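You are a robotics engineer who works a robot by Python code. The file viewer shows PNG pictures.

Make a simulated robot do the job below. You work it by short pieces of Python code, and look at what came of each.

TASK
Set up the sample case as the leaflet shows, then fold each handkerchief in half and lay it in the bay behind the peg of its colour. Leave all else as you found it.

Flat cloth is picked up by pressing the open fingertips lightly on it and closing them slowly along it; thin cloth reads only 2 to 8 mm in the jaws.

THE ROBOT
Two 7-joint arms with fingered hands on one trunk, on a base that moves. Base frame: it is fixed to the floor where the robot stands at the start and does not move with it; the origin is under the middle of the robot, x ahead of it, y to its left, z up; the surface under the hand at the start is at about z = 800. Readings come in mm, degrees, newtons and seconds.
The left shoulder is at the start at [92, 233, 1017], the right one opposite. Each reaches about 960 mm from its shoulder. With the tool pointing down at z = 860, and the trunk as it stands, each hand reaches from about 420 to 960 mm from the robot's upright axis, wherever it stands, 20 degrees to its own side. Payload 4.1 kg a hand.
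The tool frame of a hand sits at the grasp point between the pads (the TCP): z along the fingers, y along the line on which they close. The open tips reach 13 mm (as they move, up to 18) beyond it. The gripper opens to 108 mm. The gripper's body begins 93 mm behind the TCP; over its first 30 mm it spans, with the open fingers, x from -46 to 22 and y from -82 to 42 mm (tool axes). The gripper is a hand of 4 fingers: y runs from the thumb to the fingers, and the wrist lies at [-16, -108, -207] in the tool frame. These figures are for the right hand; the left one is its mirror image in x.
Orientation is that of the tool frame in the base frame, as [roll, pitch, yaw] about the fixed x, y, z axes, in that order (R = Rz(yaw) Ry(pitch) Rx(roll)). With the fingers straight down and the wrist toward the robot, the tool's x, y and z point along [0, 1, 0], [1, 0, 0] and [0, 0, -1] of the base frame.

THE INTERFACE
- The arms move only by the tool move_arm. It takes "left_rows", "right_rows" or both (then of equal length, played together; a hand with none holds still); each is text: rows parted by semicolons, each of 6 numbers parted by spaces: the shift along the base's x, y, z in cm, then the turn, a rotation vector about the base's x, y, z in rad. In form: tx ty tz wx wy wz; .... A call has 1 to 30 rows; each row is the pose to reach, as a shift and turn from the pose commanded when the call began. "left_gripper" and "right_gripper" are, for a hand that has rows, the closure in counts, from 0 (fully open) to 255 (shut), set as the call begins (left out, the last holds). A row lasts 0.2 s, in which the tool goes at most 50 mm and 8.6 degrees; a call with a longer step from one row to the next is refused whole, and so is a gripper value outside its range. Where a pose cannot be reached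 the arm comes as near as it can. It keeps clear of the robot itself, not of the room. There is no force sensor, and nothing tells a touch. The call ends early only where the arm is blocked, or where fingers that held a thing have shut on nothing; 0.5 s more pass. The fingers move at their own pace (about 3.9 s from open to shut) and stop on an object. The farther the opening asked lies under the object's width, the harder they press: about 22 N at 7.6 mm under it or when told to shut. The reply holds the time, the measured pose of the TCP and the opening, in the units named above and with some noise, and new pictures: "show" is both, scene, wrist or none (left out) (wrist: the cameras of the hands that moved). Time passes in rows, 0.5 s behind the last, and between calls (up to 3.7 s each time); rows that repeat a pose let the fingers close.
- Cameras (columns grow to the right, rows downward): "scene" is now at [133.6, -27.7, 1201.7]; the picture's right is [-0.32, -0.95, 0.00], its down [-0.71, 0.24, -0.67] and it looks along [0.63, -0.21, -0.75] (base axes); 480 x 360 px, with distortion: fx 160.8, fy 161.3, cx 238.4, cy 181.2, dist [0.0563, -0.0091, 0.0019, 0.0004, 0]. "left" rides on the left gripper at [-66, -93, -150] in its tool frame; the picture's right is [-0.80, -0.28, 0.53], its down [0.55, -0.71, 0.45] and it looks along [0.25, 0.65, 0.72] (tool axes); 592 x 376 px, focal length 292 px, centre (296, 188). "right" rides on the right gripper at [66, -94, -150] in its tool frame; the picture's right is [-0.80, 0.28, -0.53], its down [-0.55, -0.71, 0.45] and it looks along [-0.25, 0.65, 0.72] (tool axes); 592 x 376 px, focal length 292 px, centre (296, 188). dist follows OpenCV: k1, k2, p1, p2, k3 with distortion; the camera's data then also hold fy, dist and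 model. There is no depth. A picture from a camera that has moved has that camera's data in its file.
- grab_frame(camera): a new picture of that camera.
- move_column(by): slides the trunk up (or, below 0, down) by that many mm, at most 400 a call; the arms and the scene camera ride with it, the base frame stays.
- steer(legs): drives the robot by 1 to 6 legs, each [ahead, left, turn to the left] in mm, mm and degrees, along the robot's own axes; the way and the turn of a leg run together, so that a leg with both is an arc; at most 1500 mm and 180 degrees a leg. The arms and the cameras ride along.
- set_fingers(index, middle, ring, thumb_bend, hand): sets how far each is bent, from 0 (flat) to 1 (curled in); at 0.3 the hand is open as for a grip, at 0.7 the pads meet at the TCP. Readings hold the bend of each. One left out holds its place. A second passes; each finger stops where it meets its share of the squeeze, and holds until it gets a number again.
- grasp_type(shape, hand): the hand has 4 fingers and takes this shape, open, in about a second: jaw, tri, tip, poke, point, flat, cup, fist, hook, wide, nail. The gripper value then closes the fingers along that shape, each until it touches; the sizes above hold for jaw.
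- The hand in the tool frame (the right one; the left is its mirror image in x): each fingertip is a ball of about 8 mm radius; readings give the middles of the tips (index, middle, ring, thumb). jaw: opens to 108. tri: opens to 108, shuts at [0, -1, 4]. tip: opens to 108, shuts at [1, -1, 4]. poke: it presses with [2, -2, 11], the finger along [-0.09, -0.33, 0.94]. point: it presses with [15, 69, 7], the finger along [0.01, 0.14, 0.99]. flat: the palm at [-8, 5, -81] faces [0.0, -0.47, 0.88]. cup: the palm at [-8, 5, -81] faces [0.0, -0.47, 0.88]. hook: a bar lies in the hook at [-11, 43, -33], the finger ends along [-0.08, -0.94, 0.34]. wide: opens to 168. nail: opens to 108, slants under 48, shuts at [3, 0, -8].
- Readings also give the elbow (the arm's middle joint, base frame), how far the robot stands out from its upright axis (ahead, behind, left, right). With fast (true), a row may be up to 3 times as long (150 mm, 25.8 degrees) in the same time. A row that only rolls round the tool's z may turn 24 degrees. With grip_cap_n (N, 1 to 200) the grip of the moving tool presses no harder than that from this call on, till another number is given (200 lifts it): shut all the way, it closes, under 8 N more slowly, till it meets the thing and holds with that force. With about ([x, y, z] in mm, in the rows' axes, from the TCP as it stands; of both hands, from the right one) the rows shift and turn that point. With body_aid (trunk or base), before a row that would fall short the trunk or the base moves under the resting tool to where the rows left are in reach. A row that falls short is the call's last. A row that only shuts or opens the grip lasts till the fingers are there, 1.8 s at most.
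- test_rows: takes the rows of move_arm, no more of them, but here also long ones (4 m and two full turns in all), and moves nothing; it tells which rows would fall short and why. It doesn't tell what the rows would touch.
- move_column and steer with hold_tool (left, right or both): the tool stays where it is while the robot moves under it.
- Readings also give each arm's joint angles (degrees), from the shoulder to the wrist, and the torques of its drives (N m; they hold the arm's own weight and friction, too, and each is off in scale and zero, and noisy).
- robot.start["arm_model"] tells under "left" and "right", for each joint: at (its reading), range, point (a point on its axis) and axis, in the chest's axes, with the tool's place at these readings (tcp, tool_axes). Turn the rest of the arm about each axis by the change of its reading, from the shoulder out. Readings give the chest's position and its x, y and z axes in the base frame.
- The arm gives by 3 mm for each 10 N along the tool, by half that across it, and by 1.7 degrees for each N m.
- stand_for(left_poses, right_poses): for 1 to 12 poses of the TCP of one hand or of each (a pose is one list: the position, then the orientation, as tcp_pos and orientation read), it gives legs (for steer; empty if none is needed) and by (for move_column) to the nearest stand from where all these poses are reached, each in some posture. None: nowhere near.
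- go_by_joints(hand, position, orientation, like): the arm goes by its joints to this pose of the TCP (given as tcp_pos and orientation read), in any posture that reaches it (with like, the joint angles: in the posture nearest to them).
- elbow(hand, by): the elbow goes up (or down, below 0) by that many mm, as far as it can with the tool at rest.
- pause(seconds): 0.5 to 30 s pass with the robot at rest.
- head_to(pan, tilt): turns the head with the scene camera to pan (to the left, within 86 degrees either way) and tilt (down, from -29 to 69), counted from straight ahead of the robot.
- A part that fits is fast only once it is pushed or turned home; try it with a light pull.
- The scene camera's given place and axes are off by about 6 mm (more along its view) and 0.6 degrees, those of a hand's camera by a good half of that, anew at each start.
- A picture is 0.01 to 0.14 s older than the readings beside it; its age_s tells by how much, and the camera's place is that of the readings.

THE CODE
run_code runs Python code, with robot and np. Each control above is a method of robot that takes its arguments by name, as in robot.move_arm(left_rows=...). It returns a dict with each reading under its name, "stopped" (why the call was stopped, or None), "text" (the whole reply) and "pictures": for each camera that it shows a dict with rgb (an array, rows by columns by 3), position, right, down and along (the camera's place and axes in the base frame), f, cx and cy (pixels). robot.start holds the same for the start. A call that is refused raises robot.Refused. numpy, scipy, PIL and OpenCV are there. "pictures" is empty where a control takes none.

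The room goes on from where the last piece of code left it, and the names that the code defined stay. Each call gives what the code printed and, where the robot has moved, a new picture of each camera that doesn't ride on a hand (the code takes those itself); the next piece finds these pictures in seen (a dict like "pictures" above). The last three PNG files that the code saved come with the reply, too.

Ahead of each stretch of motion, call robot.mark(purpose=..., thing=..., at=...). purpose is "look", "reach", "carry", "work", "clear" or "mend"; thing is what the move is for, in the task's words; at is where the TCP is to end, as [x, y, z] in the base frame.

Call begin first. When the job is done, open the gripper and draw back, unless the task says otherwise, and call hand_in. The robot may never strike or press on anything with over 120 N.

Request:
begin()

```text
The code runs in /workdir/runs/start0.
time_s: 0.0
left_tcp_pos: [669.1, 84.2, 988.9]
left_orientation: [-179.9, 0.0, 90.1]
left_opening: 107.6
left_shape: jaw
left_bend: [0.3, 0.3, 0.3, 0.3]
left_fingertips: [[-9.5, 61.6, 4.1], [10.2, 62.3, 3.8], [27.4, 63.2, -0.1], [6.4, -61.2, 2.2]]
left_joint angles: [86.4, 46.8, -54.1, 109.9, 64.6, -98.7, 75.0]
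left_joint torques: [23.6, 8.95, 7.67, -0.54, -1.1, 0.12, 0.05]
left_elbow: [438.0, 394.0, 1063.0]
right_tcp_pos: [583.1, -320.4, 1039.5]
right_orientation: [-179.9, -0.1, 90.0]
right_opening: 107.9
right_shape: jaw
right_bend: [0.3, 0.3, 0.3, 0.3]
right_fingertips: [[8.9, 61.1, 4.6], [-8.9, 61.8, 4.0], [-27.5, 61.9, 0.2], [-6.9, -62.1, 2.0]]
right_joint angles: [72.4, 77.5, -28.8, 99.9, -100.3, 96.5, -144.2]
right_joint torques: [18.46, 9.72, 8.16, -3.35, 0.31, -0.72, 0.09]
right_elbow: [293.0, -556.0, 1075.0]
trunk travel left (down, up): [-504.0, 436.0]
robot x, y, heading: [-3.5, 3.8, 0.0]
stands out: [750.0, 290.0, 460.0, 640.0]
chest position: [4.3, -1.0, 997.5]
chest axes: [[1.0, 0.0, -0.0043], [0.0, 1.0, 0.001], [0.0043, -0.001, 1.0]]
head pan, tilt: [-18.6, 48.0]
at 0 s; pictures: scene
```

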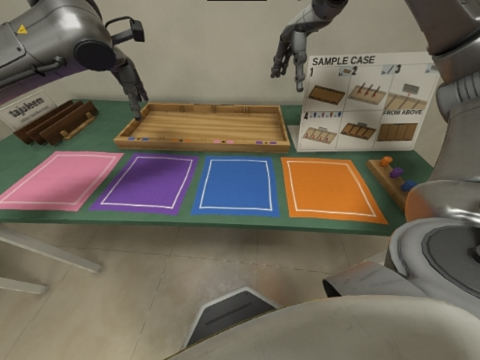

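```python
from PIL import Image
import cv2, json
print(robot.start.keys())
for k,v in robot.start.items():
    if k not in('pictures','text'): print(k,v)
def save(p,name,s=1):
    im=Image.fromarray(p['rgb'])
    if s!=1: im=im.resize((int(im.width*s),int(im.height*s)),Image.LANCZOS)
    im.save(name)
P={}
for c in ['scene','left','right']:
    r=robot.grab_frame(camera=c)
    p=r['pictures'][c]; P[c]=p
    print(c,{k:v for k,v in p.items() if k!='rgb'})
    save(p,c+'.png',3 if c=='scene' else 2)
```

```text
dict_keys(['stopped', 'text', 'time_s', 'left_tcp_pos', 'left_orientation', 'left_opening', 'left_shape', 'left_bend', 'left_fingertips', 'left_joint angles', 'left_joint torques', 'left_elbow', 'right_tcp_pos', 'right_orientation', 'right_opening', 'right_shape', 'right_bend', 'right_fingertips', 'right_joint angles', 'right_joint torques', 'right_elbow', 'trunk travel left (down, up)', 'robot x, y, heading', 'stands out', 'chest position', 'chest axes', 'head pan, tilt', 'pictures', 'arm_model'])
stopped None
time_s 0.0
left_tcp_pos [669.1, 84.2, 988.9]
left_orientation [-179.9, 0.0, 90.1]
left_opening 107.6
left_shape jaw
left_bend [0.3, 0.3, 0.3, 0.3]
left_fingertips [[-9.5, 61.6, 4.1], [10.2, 62.3, 3.8], [27.4, 63.2, -0.1], [6.4, -61.2, 2.2]]
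left_joint angles [86.4, 46.8, -54.1, 109.9, 64.6, -98.7, 75.0]
left_joint torques [23.6, 8.95, 7.67, -0.54, -1.1, 0.12, 0.05]
left_elbow [438.0, 394.0, 1063.0]
right_tcp_pos [583.1, -320.4, 1039.5]
right_orientation [-179.9, -0.1, 90.0]
right_opening 107.9
right_shape jaw
right_bend [0.3, 0.3, 0.3, 0.3]
right_fingertips [[8.9, 61.1, 4.6], [-8.9, 61.8, 4.0], [-27.5, 61.9, 0.2], [-6.9, -62.1, 2.0]]
right_joint angles [72.4, 77.5, -28.8, 99.9, -100.3, 96.5, -144.2]
right_joint torques [18.46, 9.72, 8.16, -3.35, 0.31, -0.72, 0.09]
right_elbow [293.0, -556.0, 1075.0]
trunk travel left (down, up) [-504.0, 436.0]
robot x, y, heading [-3.5, 3.8, 0.0]
stands out [750.0, 290.0, 460.0, 640.0]
chest position [4.3, -1.0, 997.5]
chest axes [[1.0, 0.0, -0.0043], [0.0, 1.0, 0.001], [0.0043, -0.001, 1.0]]
head pan, tilt [-18.6, 48.0]
arm_model {'left': {'at': [86.36, 46.81, -54.06, 109.92, 64.64, -98.71, 74.97], 'range': [[-66.0, 170.0], [-23.0, 147.0], [-147.0, 147.0], [2.0, 144.0], [-164.0, 164.0], [-115.0, 115.0], [-172.0, 172.0]], 'point': [[65.7, 166.7, 0.4], [87.3, 234.3, 19.9], [186.9, 290.4, 31.0], [433.1, 394.9, 67.3], [475.5, 299.6, 103.0], [551.0, 102.6, 203.4], [584.4, 102.6, 159.7]], 'axis': [[0.0013, -0.9556, -0.2945], [0.0594, -0.2939, 0.954], [-0.8671, -0.4886, -0.0966], [0.2421, -0.2442, -0.939], [-0.1137, 0.954, -0.2774], [-0.767, -0.2618, -0.5858], [-0.607, -0.0001, 0.7947]], 'slides': [False, False, False, False, False, False, False], 'tcp': [660.6, 86.3, -2.8], 'tool_axes': [[-0.0021, 1.0, -0.0015], [1.0, 0.0021, 0.0065], [0.0065, -0.0015, -1.0]]}, 'right': {'at': [72.41, 77.45, -28.83, 99.86, -100.33, 96.53, -144.2], 'range': [[-66.0, 170.0], [-23.0, 147.0], [-147.0, 147.0], [2.0, 144.0], [-164.0, 164.0], [-115.0, 115.0], [-172.0, 172.0]], 'point': [[65.7, -164.6,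 0.8], [86.4, -233.7, 15.4], [140.6, -334.1, 28.8], [288.1, -554.4, 79.2], [366.6, -517.7, 147.3], [464.4, -334.3, 254.2], [497.8, -334.3, 210.5]], 'axis': [[-0.0013, -0.955, 0.2965], [-0.2983, -0.2826, -0.9117], [0.4723, -0.8737, 0.1163], [-0.5827, -0.2105, 0.7849], [0.5706, 0.5817, 0.5797], [-0.4648, 0.8107, -0.356], [0.6077, -0.0003, -0.7942]], 'slides': [False, False, False, False, False, False, False], 'tcp': [574.1, -318.2, 48.0], 'tool_axes': [[-0.0003, 1.0, -0.0007], [1.0, 0.0003, 0.0074], [0.0074, -0.0007, -1.0]]}}
scene {'position': array([ 133.6,  -27.7, 1201.7]), 'right': array([-3.195e-01, -9.476e-01,  4.000e-04]), 'down': array([-0.707 ,  0.2381, -0.6659]), 'along': array([ 0.6309, -0.213 , -0.746 ]), 'f': 160.8, 'cx': 238.4, 'cy': 181.2, 'fy': 161.3, 'dist': array([ 0.0563, -0.0091,  0.0019,  0.0004,  0.    ]), 'model': 'radial', 'age_s': 0.095}
left {'position': array([ 575.4,   18.3, 1138.7]), 'right': array([-0.2805, -0.7992, -0.5315]), 'down': array([-0.7081,  0.5462, -0.4476]), 'along': array([ 0.648 ,  0.2508, -0.7192]), 'f': 292.4, 'cx': 296.0, 'cy': 188.0, 'age_s': 0.089}
right {'position': array([ 489.4, -254.6, 1190.7]), 'right': array([ 0.2843, -0.7973,  0.5324]), 'down': array([-0.7046, -0.5504, -0.4479]), 'along': array([ 0.6502, -0.2478, -0.7182]), 'f': 292.4, 'cx': 296.0, 'cy': 188.0, 'age_s': 0.073}
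at 0 s; pictures: scene.png, left.png, right.png
```

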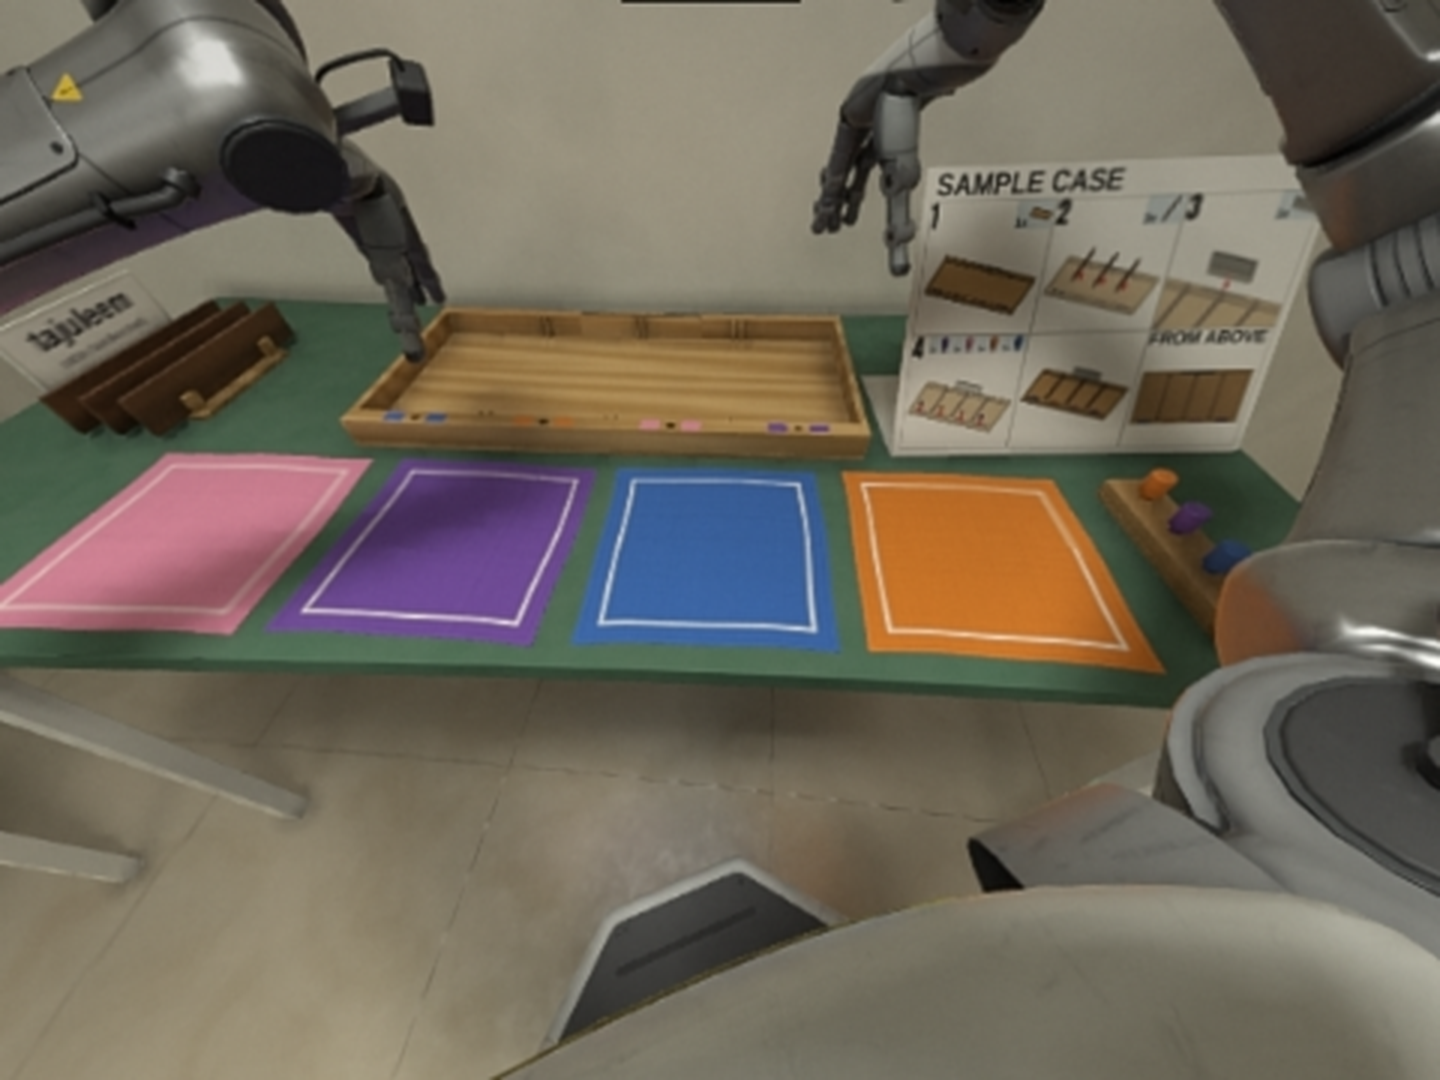

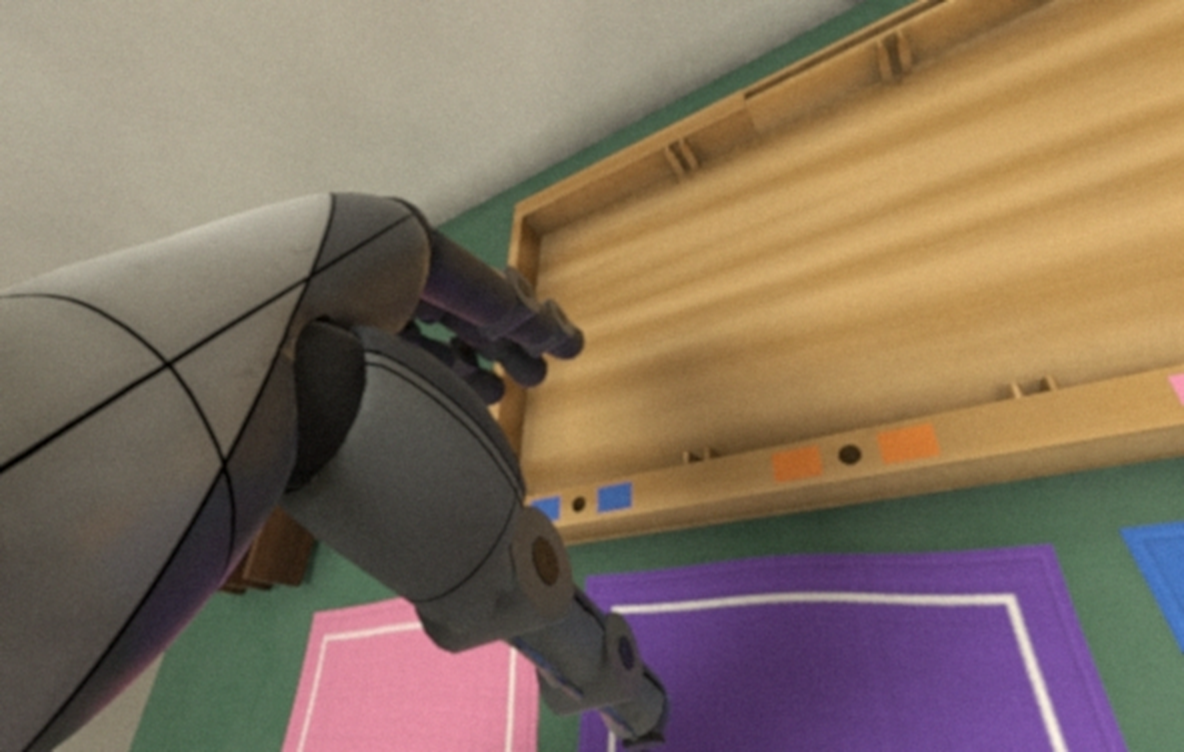

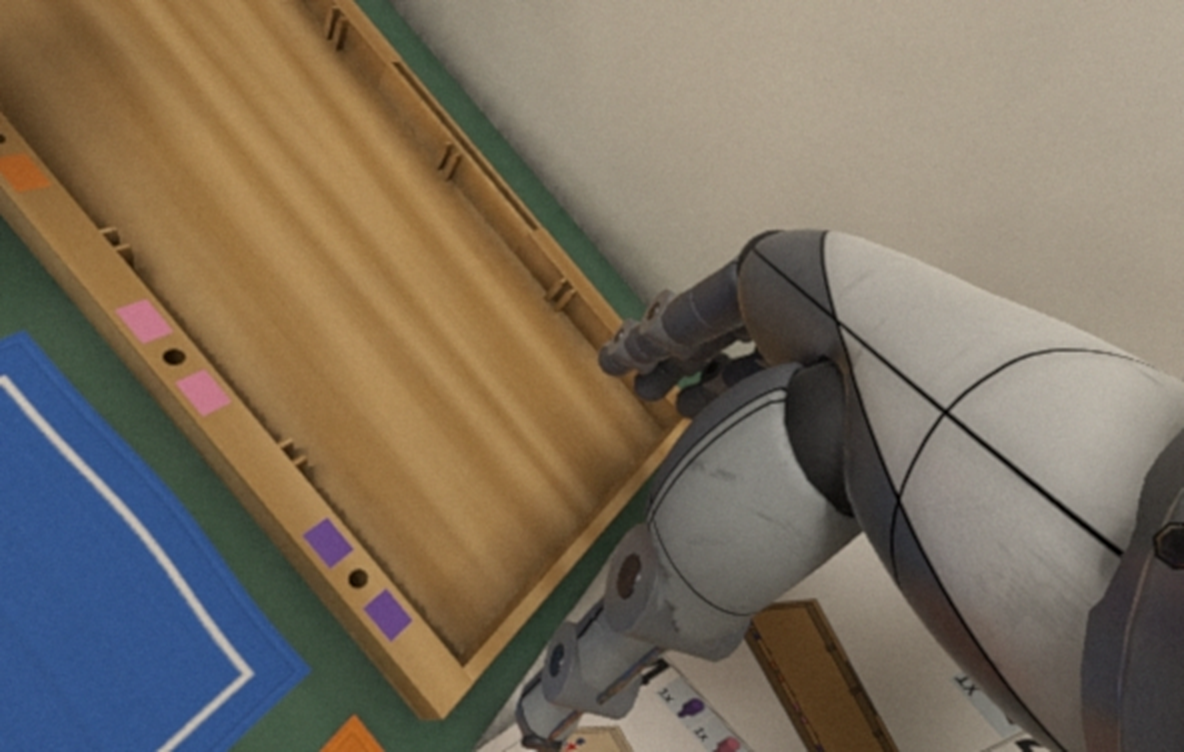

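```python
def avg(c,n=8):
    ps=[robot.grab_frame(camera=c)['pictures'][c] for i in range(n)]
    p=dict(ps[-1]); p['rgb']=np.clip(np.mean([q['rgb'].astype(float) for q in ps],0)+.5,0,255).astype(np.uint8)
    for k in ['position','right','down','along']: p[k]=np.mean([q[k] for q in ps],0)
    return p
def crop(p,box,s,name):
    im=Image.fromarray(p['rgb']).crop(box); im=im.resize((im.width*s,im.height*s),Image.BICUBIC); im.save(name)
S0=avg('scene',12); L0=avg('left',6); R0=avg('right',6)
crop(S0,(290,45,445,160),9,'a.png')
crop(S0,(0,80,130,160),10,'b.png')
crop(S0,(350,140,440,230),10,'c.png')
```

```text
at 0 s; pictures: a.png, b.png, c.png
```

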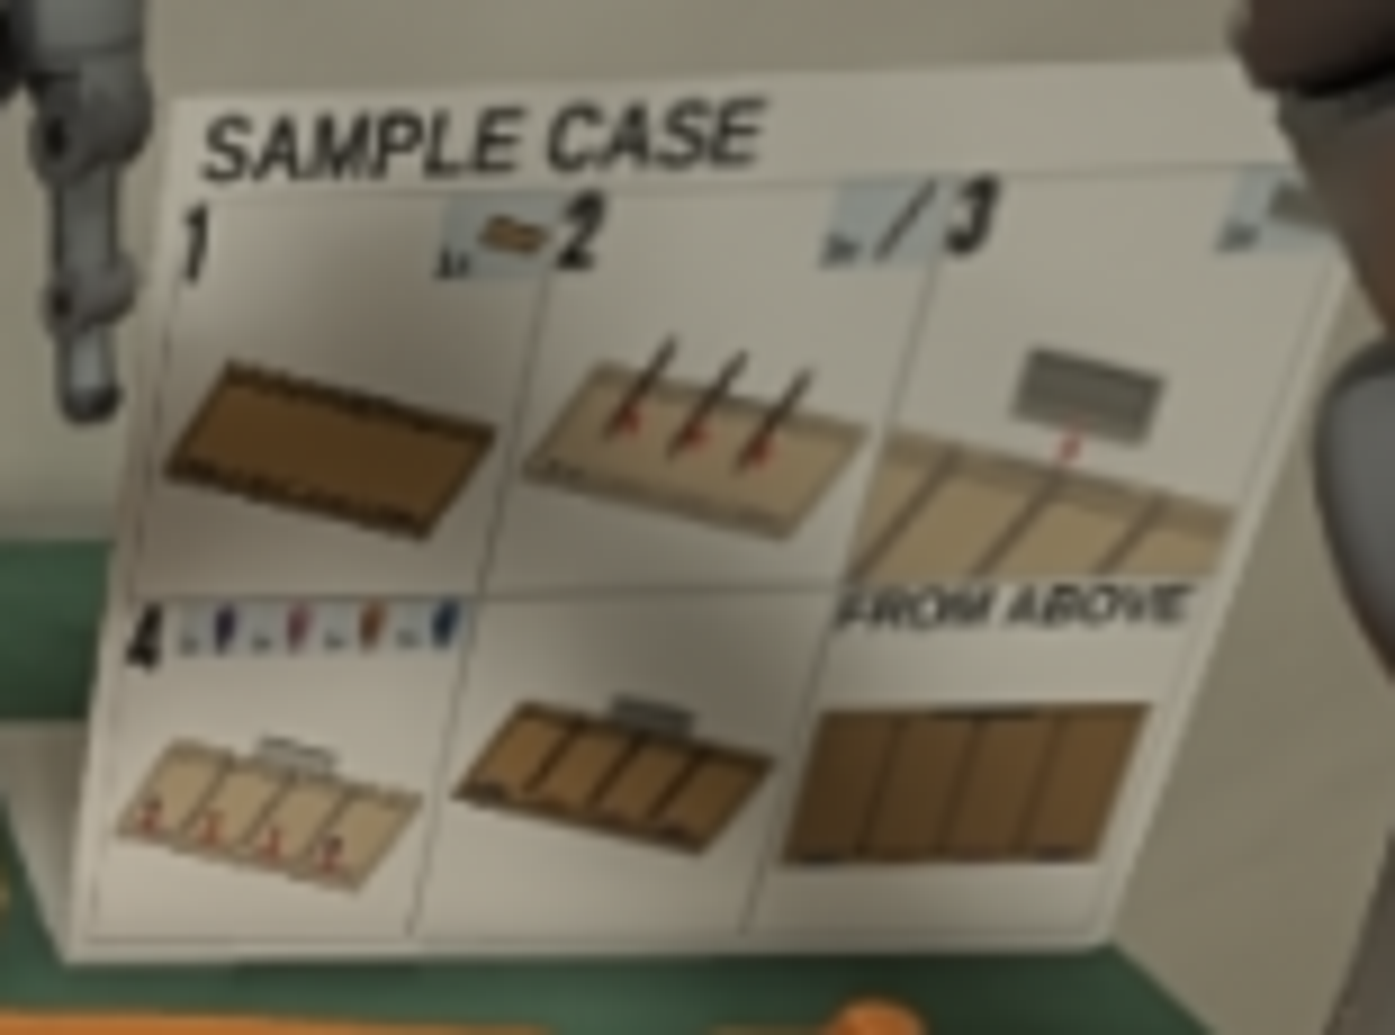

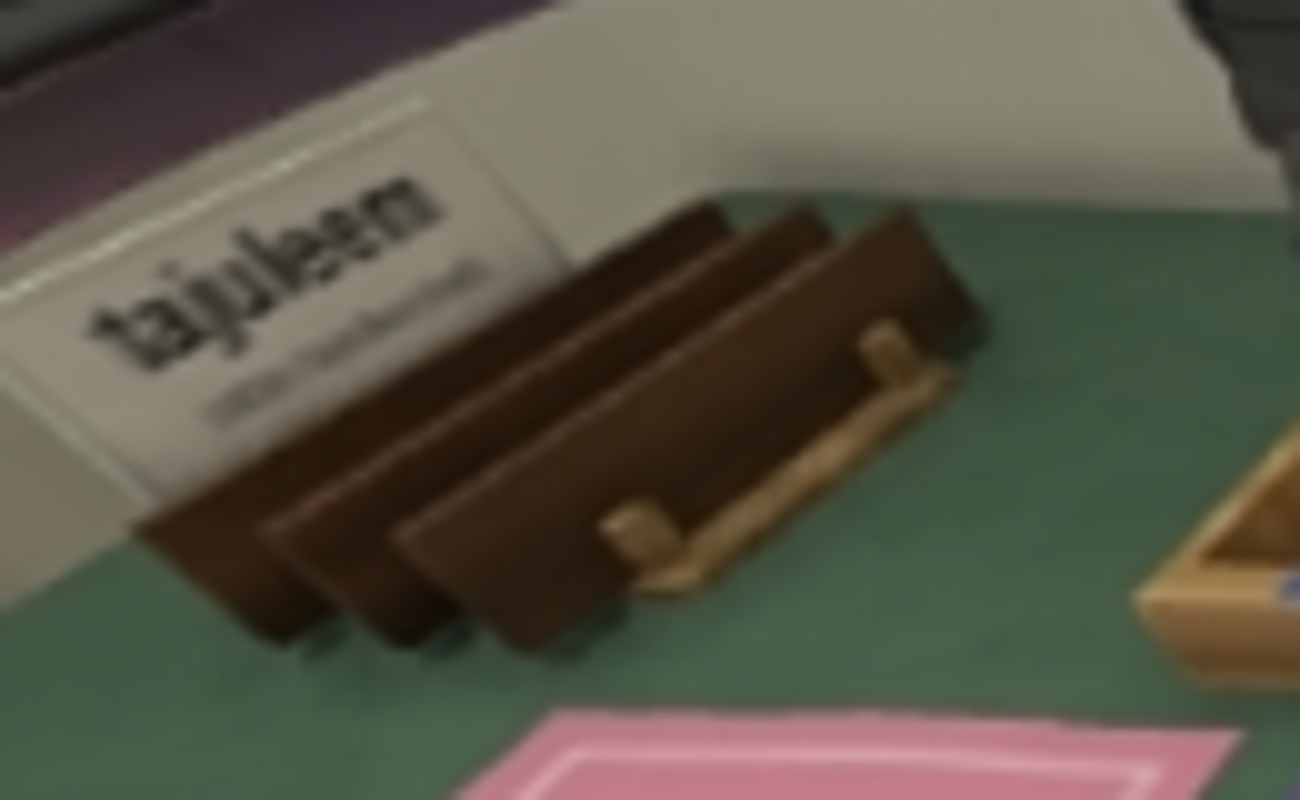

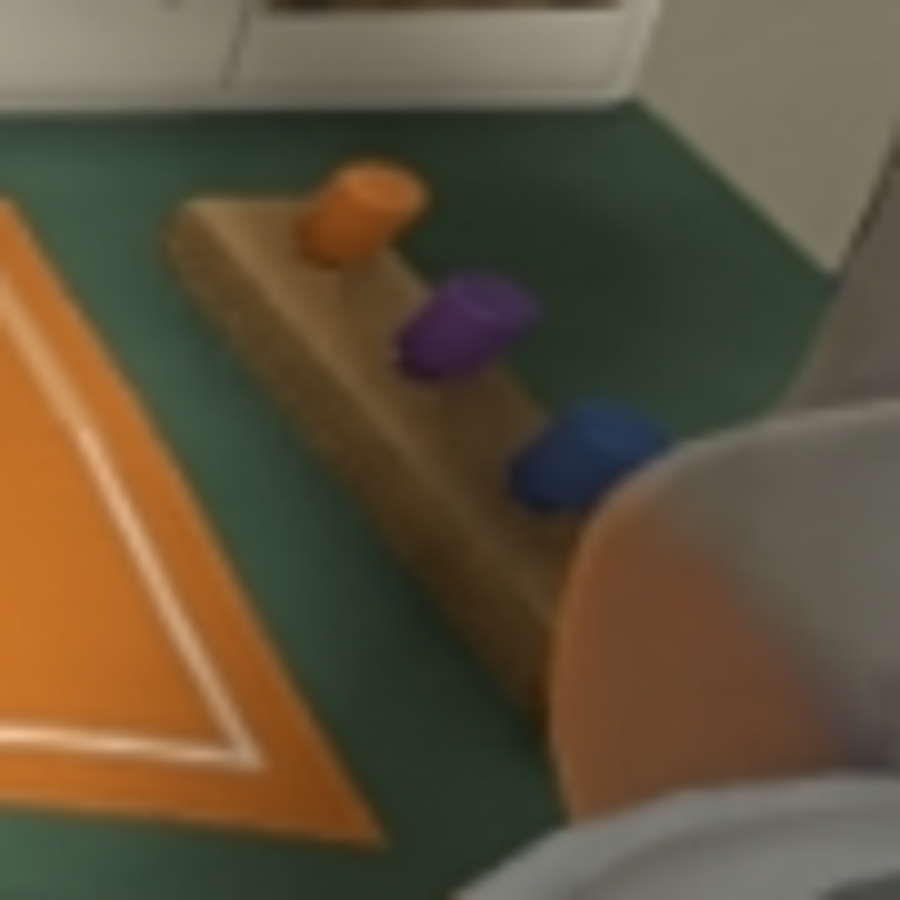

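```python
from scipy.spatial.transform import Rotation as Rot
def Kd(p):
    return np.array([[p['f'],0,p['cx']],[0,p.get('fy',p['f']),p['cy']],[0,0,1.]]), np.array(p.get('dist',np.zeros(5)),float)
def Rc(p): return np.array([p['right'],p['down'],p['along']],float)
def proj(p,X):
    X=np.asarray(X,float); sh=X.shape[:-1]
    c=(X.reshape(-1,3)-p['position'])@Rc(p).T
    K,d=Kd(p)
    x=c[:,0]/c[:,2]; y=c[:,1]/c[:,2]; r2=x*x+y*y
    rad=1+d[0]*r2+d[1]*r2**2+d[4]*r2**3
    xd=x*rad+2*d[2]*x*y+d[3]*(r2+2*x*x); yd=y*rad+d[2]*(r2+2*y*y)+2*d[3]*x*y
    uv=np.stack([K[0,0]*xd+K[0,2],K[1,1]*yd+K[1,2]],-1)
    uv[(c[:,2]<=0)|(r2>5)]=-1e4
    return uv.reshape(sh+(2,))
def ray(p,uv):
    K,d=Kd(p)
    n=cv2.undistortPointsIter(np.array([[uv]],float),K,d,None,None,(cv2.TERM_CRITERIA_COUNT|cv2.TERM_CRITERIA_EPS,100,1e-9))[0,0]
    v=Rc(p).T@np.array([n[0],n[1],1]); return v/np.linalg.norm(v)
def onz(p,uv,z):
    v=ray(p,uv); return p['position']+v*(z-p['position'][2])/v[2]
def tri(obs):
    A=np.zeros((3,3));b=np.zeros(3)
    for p,uv in obs:
        v=ray(p,uv);M=np.eye(3)-np.outer(v,v);A+=M;b+=M@p['position']
    X=np.linalg.solve(A,b)
    return X,[np.round(proj(p,X)-uv,1) for p,uv in obs]
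np.set_printoptions(precision=1,suppress=True)
for n,uv in dict(trayFL=(114,140),trayFR=(289.5,145),trayBL=(147.5,103),trayBR=(279.5,105)).items(): print(n,onz(S0,uv,835))
for uv in [(0,222),(200,227),(385,235),(72,99),(300,106),(414,150)]: print(onz(S0,uv,800))
print(tri([(S0,(181,140.5)),(L0,(424.7,227)),(R0,(0,69.5))]))
print(tri([(S0,(223.3,141.7)),(R0,(87,178))]))
print(tri([(S0,(266,142.7)),(R0,(179,289.3))]))
print(tri([(S0,(138.3,139)),(L0,(289.3,252))]))
print(tri([(S0,(198.5,157)),(L0,(527,273))]))
print(tri([(S0,(205.7,155.5)),(L0,(560.5,264.5)),(R0,(12,166))]))
```

```text
trayFL [795.1 250.  835. ]
trayFR [ 555.8 -374.5  835. ]
trayBL [1106.3  140.   835. ]
trayBR [ 875.4 -502.1  835. ]
[538.4 484.9 800. ]
[352.1   6.1 800. ]
[ 186.9 -432.5  800. ]
[1359.9  546.5  800. ]
[ 895.6 -647.3  800. ]
[ 411.9 -829.5  800. ]
(array([705.3,   8.8, 836.9]), [array([1. , 1.1]), array([ 0.1, -1.9]), array([-3.3, -4.6])])
(array([ 643. , -142.1,  842.6]), [array([0.8, 0.4]), array([-1.1, -2.9])])
(array([ 583.3, -290.8,  845.8]), [array([0.5, 0.1]), array([-0.8, -1.7])])
(array([757.4, 160.1, 845.5]), [array([0., 0.]), array([-0.1,  0.1])])
(array([632.8, -38.1, 806.5]), [array([ 0.4, -0.2]), array([-1.6,  1.2])])
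(array([629.4, -66.7, 804. ]), [array([1. , 0.8]), array([ 0.6, -1.6]), array([-2.7, -4.2])])
at 0 s; pictures: none, as the robot has not moved
```

```python
TH=np.radians(-21.0)
def setframe(th):
    global TH,U,V,RT
    TH=th;U=np.array([np.cos(TH),np.sin(TH),0]);V=np.array([-np.sin(TH),np.cos(TH),0]);RT=np.stack([U,V,[0,0,1.]],1)
setframe(TH)
def B(u,v,z): return RT@np.array([u,v,z],float)
def T(X): return np.asarray(X,float)@RT
from PIL import ImageDraw
def ortho(p,z,ur,vr,s=1,name=None,grid=50):
    us=np.arange(ur[1],ur[0],-1/s); vs=np.arange(vr[1],vr[0],-1/s)
    uu,vv=np.meshgrid(us,vs,indexing='ij')
    X=uu[...,None]*U+vv[...,None]*V+np.array([0,0,z])
    uv=proj(p,X).astype(np.float32)
    im=cv2.remap(p['rgb'],uv[...,0],uv[...,1],cv2.INTER_CUBIC)
    if name:
        I=Image.fromarray(im);d=ImageDraw.Draw(I,'RGBA')
        if grid:
            for u in np.arange(np.ceil(ur[0]/grid)*grid,ur[1],grid):
                y=(ur[1]-u)*s; d.line([(0,y),(I.width,y)],fill=(255,255,255,60)); d.text((2,y),str(int(u)),fill=(255,255,0,255))
            for v in np.arange(np.ceil(vr[0]/grid)*grid,vr[1],grid):
                x=(vr[1]-v)*s; d.line([(x,0),(x,I.height)],fill=(255,255,255,60)); d.text((x+2,2),str(int(v)),fill=(255,255,0,255))
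        I.save(name)
    return im
ortho(S0,800,(250,1150),(-800,1000),0.85,'a.png',100)
ortho(L0,840,(550,1050),(-200,600),1.8,'b.png')
ortho(R0,840,(550,1050),(-300,500),1.8,'c.png');
```

```text
at 0 s; pictures: a.png, b.png, c.png
```

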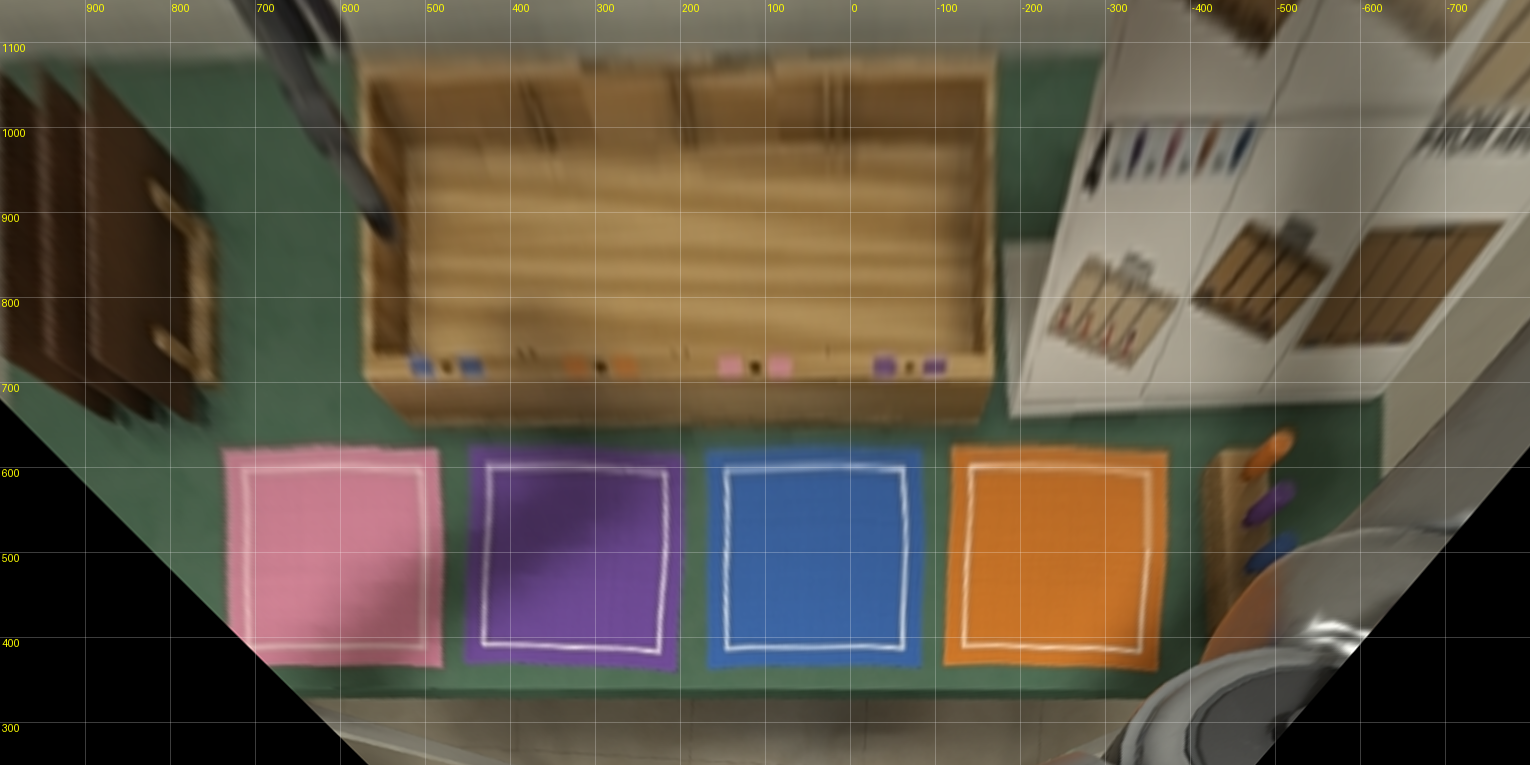

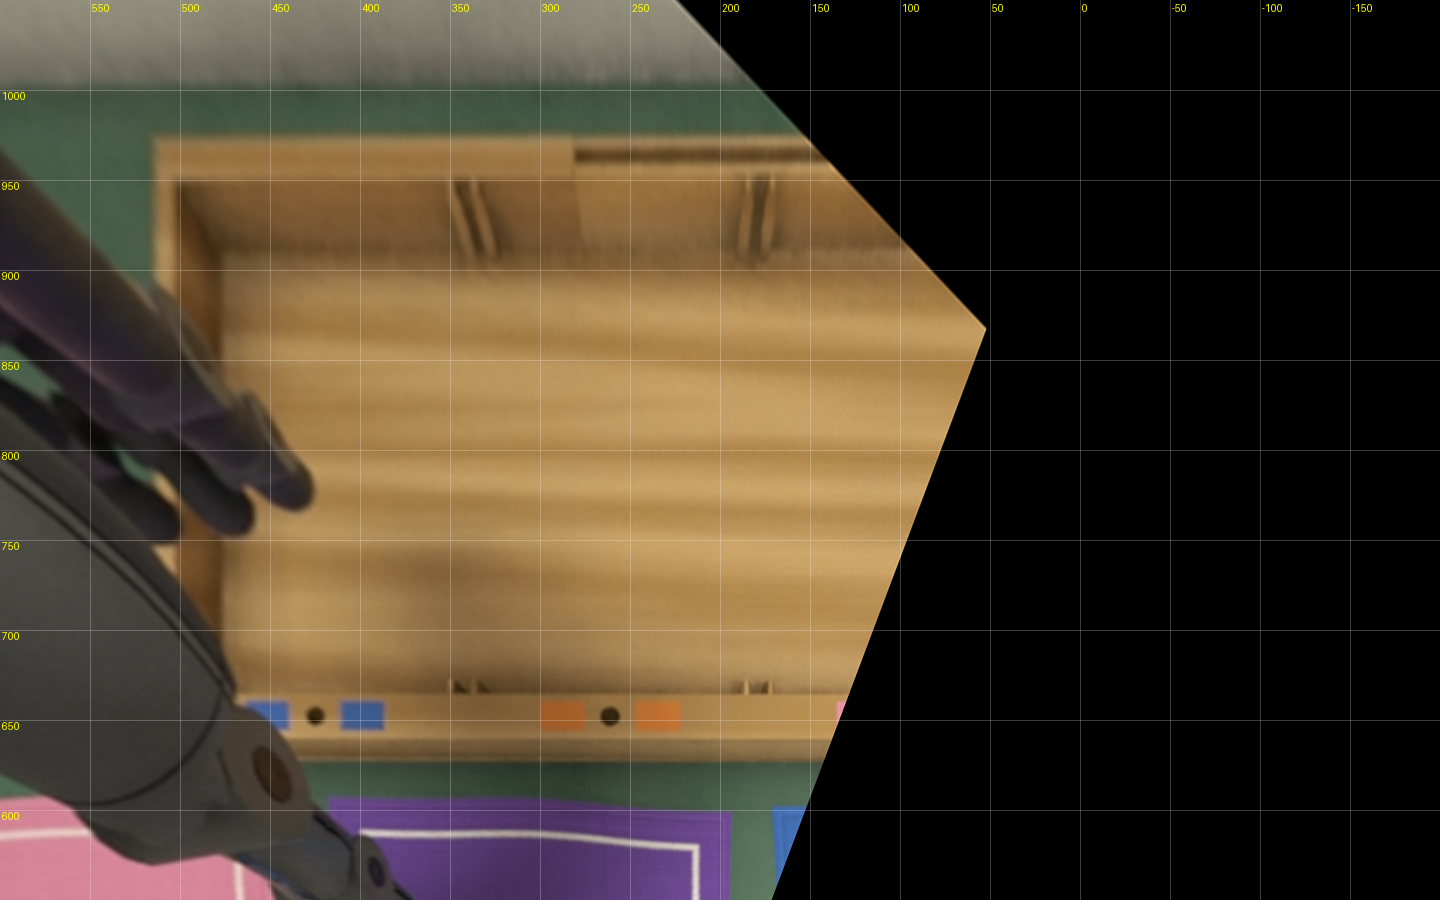

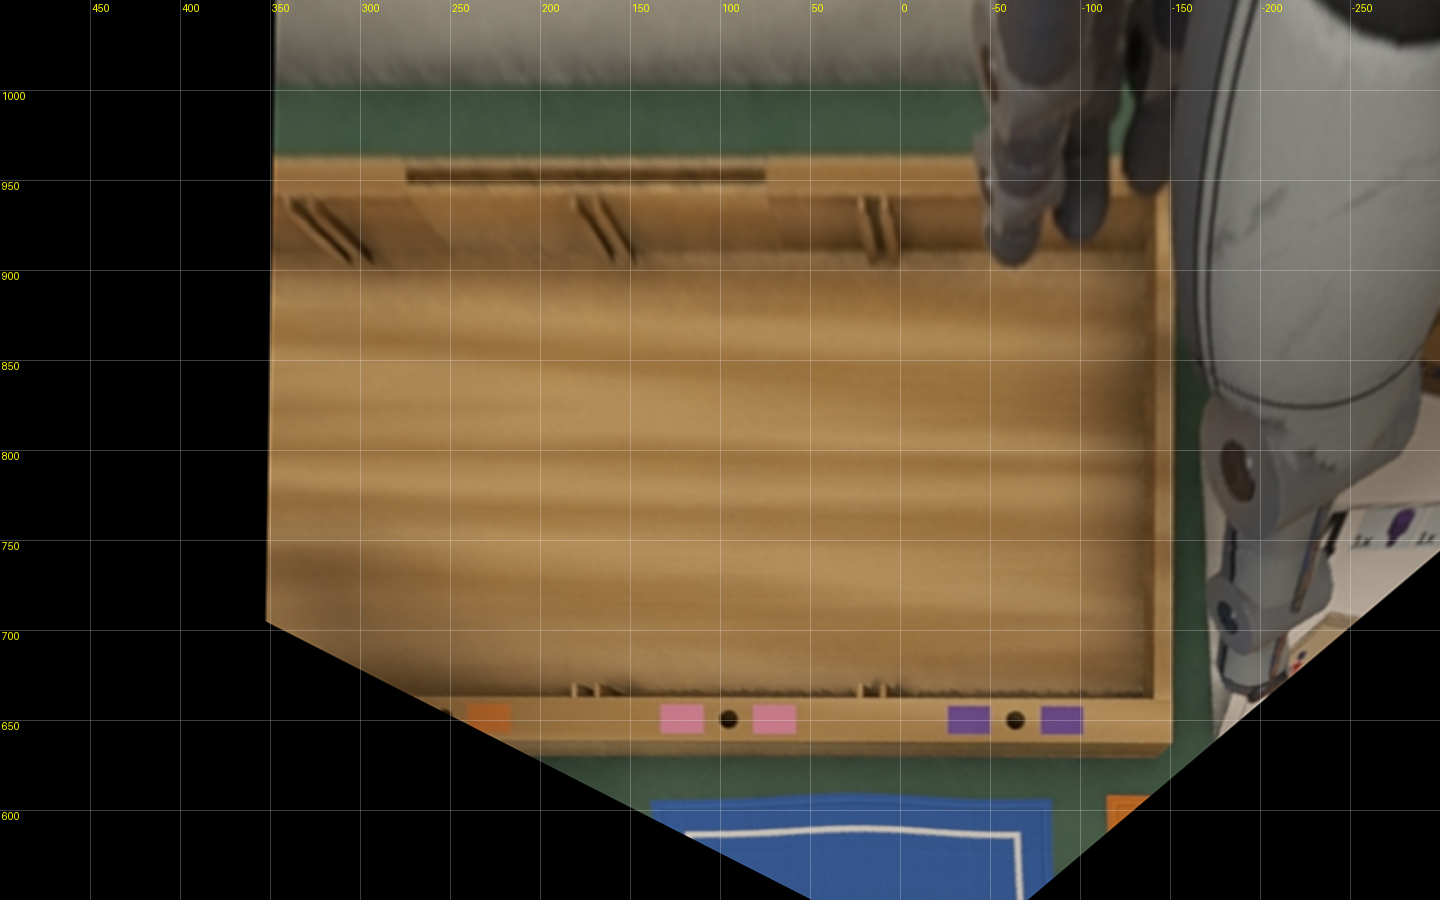

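```python
for uv in [(100,268),(45,290)]: print(T(onz(S0,uv,0)))
for z in (0,200,300,400): print(z,[onz(S0,uv,z) for uv in [(246,286),(203,304),(278,308)]])
AM=robot.start['arm_model']
def fk(side,q,full=False):
    m=AM[side]; R=np.eye(3); t=np.zeros(3); pts=[];axs=[]
    for i in range(7):
        a=np.array(m['axis'][i]); a=a/np.linalg.norm(a); p=np.array(m['point'][i])
        pts.append(R@p+t); axs.append(R@a)
        Ri=Rot.from_rotvec(a*np.radians(q[i]-m['at'][i])).as_matrix()
        t=R@(p-Ri@p)+t; R=R@Ri
    P=R@np.array(m['tcp'])+t; Q=R@np.array(m['tool_axes']).T
    return (P,Q,np.array(pts),np.array(axs)) if full else (P,Q)
from scipy.optimize import least_squares
def ik(side,P,Q,q0,w=0.02):
    rg=np.array(AM[side]['range'])
    q0=np.clip(q0,rg[:,0]+1.1,rg[:,1]-1.1)
    def f(q):
        p,R=fk(side,q)
        return np.r_[p-P,300*Rot.from_matrix(R@Q.T).as_rotvec(),w*(q-q0)]
    s=least_squares(f,q0,bounds=(rg[:,0]+1,rg[:,1]-1))
    return s.x,np.linalg.norm(s.fun[:6])
for s in('left','right'):
    P_,Q_,pts,ax=fk(s,AM[s]['at'],True); print(pts, np.linalg.norm(pts[3]-pts[1]),np.linalg.norm(pts[5]-pts[3]))
def tool(ydir,zdir=(0,0,-1)):
    z=RT@np.array(zdir,float); z/=np.linalg.norm(z); y=RT@np.array(ydir,float); y-=z*(y@z); y/=np.linalg.norm(y)
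    return np.stack([np.cross(y,z),y,z],1)
def rpy(Q): return Rot.from_matrix(Q).as_euler('xyz',degrees=True)
def pose(uvz,Q): return [*map(float,B(*uvz)),*map(float,rpy(Q))]
Q=tool((0,-1,0))
for ps in ([(790,790,870)],[(790,790,870),(800,343,860)],[(790,790,870),(800,15,860)],[(790,880,870),(800,343,860)]):
    print(ps,robot.stand_for(left_poses=[pose(p,Q) for p in ps])['text'])
```

```text
[410.  943.1   0. ]
[ 290.6 1190.     0. ]
0 [array([ 306.4, -136.4,    0. ]), array([307.2, 132.2,   0. ]), array([ 151.7, -275.2,    0. ])]
200 [array([ 277.7, -118.3,  200. ]), array([278.3, 105.6, 200. ]), array([ 148.6, -234. ,  200. ])]
300 [array([ 263.3, -109.3,  300. ]), array([263.8,  92.3, 300. ]), array([ 147.1, -213.4,  300. ])]
400 [array([ 248.9, -100.2,  400. ]), array([249.4,  79. , 400. ]), array([ 145.6, -192.8,  400. ])]
[[ 65.7 166.7   0.4]
 [ 87.3 234.3  19.9]
 [186.9 290.4  31. ]
 [433.1 394.9  67.3]
 [475.5 299.6 103. ]
 [551.  102.6 203.4]
 [584.4 102.6 159.7]] 384.20926589555336 343.31168054699214
[[  65.7 -164.6    0.8]
 [  86.4 -233.7   15.4]
 [ 140.6 -334.1   28.8]
 [ 288.1 -554.4   79.2]
 [ 366.6 -517.7  147.3]
 [ 464.4 -334.3  254.2]
 [ 497.8 -334.3  210.5]] 384.18982287405794 331.88959007477166
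[(790, 790, 870)] legs: [[450.0, 300.0, 0.0]]
by: 100.0
[(790, 790, 870), (800, 343, 860)] legs: [[375.0, 150.0, 0.0], [0.0, 0.0, -15.0]]
by: 100.0
[(790, 790, 870), (800, 15, 860)] legs: [[375.0, 150.0, 0.0], [0.0, 0.0, -30.0]]
by: 100.0
[(790, 880, 870), (800, 343, 860)] legs: [[450.0, 300.0, 0.0]]
by: 100.0
at 0 s; pictures: scene
```

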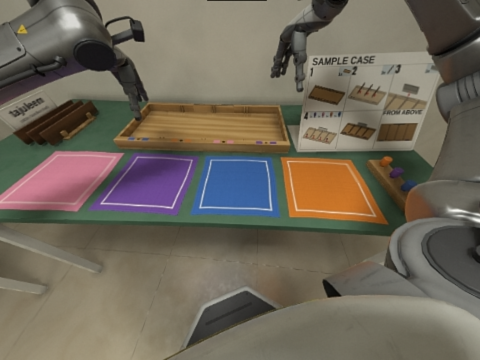

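```python
def chest_from(su,sv,h=997.5,hd=None):
    hd=TH if hd is None else np.radians(hd)
    Rz=Rot.from_euler('z',hd).as_matrix()
    return B(su,sv,h)+Rz@np.array([8,-3,0]),Rz
rng=np.random.default_rng(0)
def reach(side,ch,uvz,Q,q0=None,w=0.02):
    c,Rz=ch
    q0=np.array(AM[side]['at']) if q0 is None else q0
    return ik(side,Rz.T@(B(*uvz)-c),Rz.T@Q,q0,w)
def toolp(sg,pitch):
    a=np.radians(pitch); return tool((0,sg,0),(np.sin(a),0,-np.cos(a)))
for sv in (380,450):
  for h in (997,1100):
    ch=chest_from(120,sv,h)
    for sg in(-1,1):
      for pit in (0,20):
        out=[]
        for p in [(790,790,860),(790,880,860),(800,343,850),(800,178,850),(800,15,850)]:
            q,e=reach('left',ch,p,toolp(sg,pit)); out.append(f"{e:4.0f} el{q[3]:4.0f} w{q[5]:5.0f} {q[6]:5.0f}|")
        print(sv,h,sg,pit,*out)
```

```text
380 997 -1 0    0 el  70 w -109   -63|    0 el  51 w -113   -79|    0 el  83 w  -83   -26|    0 el  61 w  -76   -26|   37 el  21 w  -64   -38|
380 997 -1 20    0 el  90 w  -94   -67|    0 el  76 w  -99   -80|    0 el 101 w  -64   -20|    0 el  83 w  -60   -14|    0 el  38 w  -55   -29|
380 997 1 0    0 el  99 w -114   135|    0 el  93 w -114   121|    0 el  62 w -114   157|   45 el  21 w -113   144|  141 el  26 w -104   154|
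380 997 1 20    0 el 112 w -114   144|    0 el 107 w -106   133|   25 el  76 w -114   171|    6 el  21 w -106   155|  110 el  33 w  -99   167|
380 1100 -1 0    0 el  71 w -100   -69|    0 el  51 w -105   -85|    0 el  82 w  -75   -31|    0 el  60 w  -69   -30|   39 el  21 w  -57   -41|
380 1100 -1 20    0 el  90 w  -84   -74|    0 el  76 w  -91   -87|    0 el 100 w  -53   -20|    0 el  82 w  -50   -13|    0 el  34 w  -47   -31|
380 1100 1 0    0 el  97 w -114   135|    0 el  92 w -108   124|    0 el  61 w -114   159|   47 el  21 w -106   147|  144 el  31 w  -98   159|
380 1100 1 20    0 el 109 w -111   142|    0 el 105 w -100   137|   25 el  74 w -114   171|   11 el  28 w -101   163|  117 el  38 w  -94   171|
450 997 -1 0    0 el  80 w -105   -54|    0 el  67 w -110   -66|    0 el  76 w  -80   -24|    0 el  38 w  -73   -34|   74 el  21 w  -57   -34|
450 997 -1 20    0 el  98 w  -88   -58|    0 el  87 w  -95   -70|    0 el  95 w  -63   -16|    0 el  70 w  -58   -16|   33 el  21 w  -47   -34|
450 997 1 0    0 el 100 w -114   144|    0 el  98 w -114   132|    0 el  35 w -114   146|   85 el  21 w -110   147|  187 el  30 w  -99   158|
450 997 1 20    0 el 115 w -114   156|    0 el 111 w -114   140|   10 el  63 w -114   171|   48 el  28 w -104   161|  158 el  37 w  -94   170|
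450 1100 -1 0    0 el  80 w  -96   -60|    0 el  67 w -101   -72|    0 el  75 w  -72   -29|    0 el  36 w  -66   -39|   77 el  21 w  -51   -37|
450 1100 -1 20    0 el  98 w  -77   -65|    0 el  87 w  -86   -77|    0 el  94 w  -52   -15|    0 el  68 w  -49   -15|   38 el  26 w  -37   -30|
450 1100 1 0    0 el  99 w -114   145|    0 el  96 w -114   132|    0 el  29 w -114   145|   86 el  25 w -103   152|  190 el  35 w  -93   162|
450 1100 1 20    0 el 112 w -114   154|    0 el 109 w -109   141|   28 el  33 w -114   142|   55 el  33 w  -98   168|  167 el  39 w  -90   171|
at 0 s; pictures: none, as the robot has not moved
```

```python
ST=robot.start
def upd(r):
    global ST
    ST={**ST,**r}
    if r.get('stopped'): print('STOPPED',r['stopped'])
    return r
def goto_base(su,sv,hd=None,**kw):
    x,y,h=ST['robot x, y, heading']; hd=np.degrees(TH) if hd is None else hd
    d=B(su,sv,0)[:2]-np.array([x,y]); th=np.radians(hd-h)
    a=-(np.radians(h)+th/2); d=np.array([[np.cos(a),-np.sin(a)],[np.sin(a),np.cos(a)]])@d
    if abs(th)>1e-4: d*= (th/2)/np.sin(th/2)
    r=upd(robot.steer(legs=[[float(d[0]),float(d[1]),float(np.degrees(th))]],**kw))
    x,y,h=r['robot x, y, heading']; print('base',T([x,y,0])[:2],h)
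    return r
robot.mark(purpose='reach',thing='dividers of the sample case',at=list(map(float,B(705,690,1070))))
r=upd(robot.move_column(by=80))
r=goto_base(110,370)
r=upd(robot.head_to(pan=12,tilt=42))
print(r['text'])
S1=avg('scene',12); L1=avg('left',6); R1=avg('right',6)
save(S1,'a.png',3); save(L1,'b.png',2); save(R1,'c.png',2)
```

```text
base [112.7 365.3] -20.7
time_s: 5.8
left_tcp_pos: [887.0, 143.0, 1068.8]
left_orientation: [-179.8, -0.1, 69.3]
left_opening: 107.6
left_shape: jaw
left_bend: [0.3, 0.3, 0.3, 0.3]
left_fingertips: [[-9.5, 61.6, 4.1], [10.2, 62.3, 3.8], [27.4, 63.2, -0.1], [6.4, -61.2, 2.2]]
left_joint angles: [86.5, 46.8, -54.2, 109.9, 64.7, -98.7, 75.0]
left_joint torques: [23.7, 8.7, 7.65, -0.57, -1.08, 0.17, 0.02]
left_elbow: [781.0, 515.0, 1144.0]
right_tcp_pos: [663.0, -204.5, 1119.6]
right_orientation: [-179.9, -0.1, 69.2]
right_opening: 107.9
right_shape: jaw
right_bend: [0.3, 0.3, 0.3, 0.3]
right_fingertips: [[8.9, 61.1, 4.6], [-8.9, 61.8, 4.0], [-27.5, 61.9, 0.2], [-6.9, -62.1, 2.0]]
right_joint angles: [72.5, 77.5, -29.0, 99.8, -100.2, 96.5, -144.2]
right_joint torques: [18.54, 9.93, 8.01, -3.43, 0.33, -0.72, 0.07]
right_elbow: [307.0, -321.0, 1155.0]
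trunk travel left (down, up): [-584.0, 356.0]
robot x, y, heading: [236.0, 300.7, -20.7]
stands out: [750.0, 290.0, 460.0, 640.0]
chest position: [235.7, 299.7, 1077.5]
chest axes: [[0.9347, -0.3554, -0.0043], [0.3555, 0.9347, 0.001], [0.0037, -0.0025, 1.0]]
head pan, tilt: [12.0, 42.0]
at 6 s; pictures: scene, a.png, b.png, c.png
```

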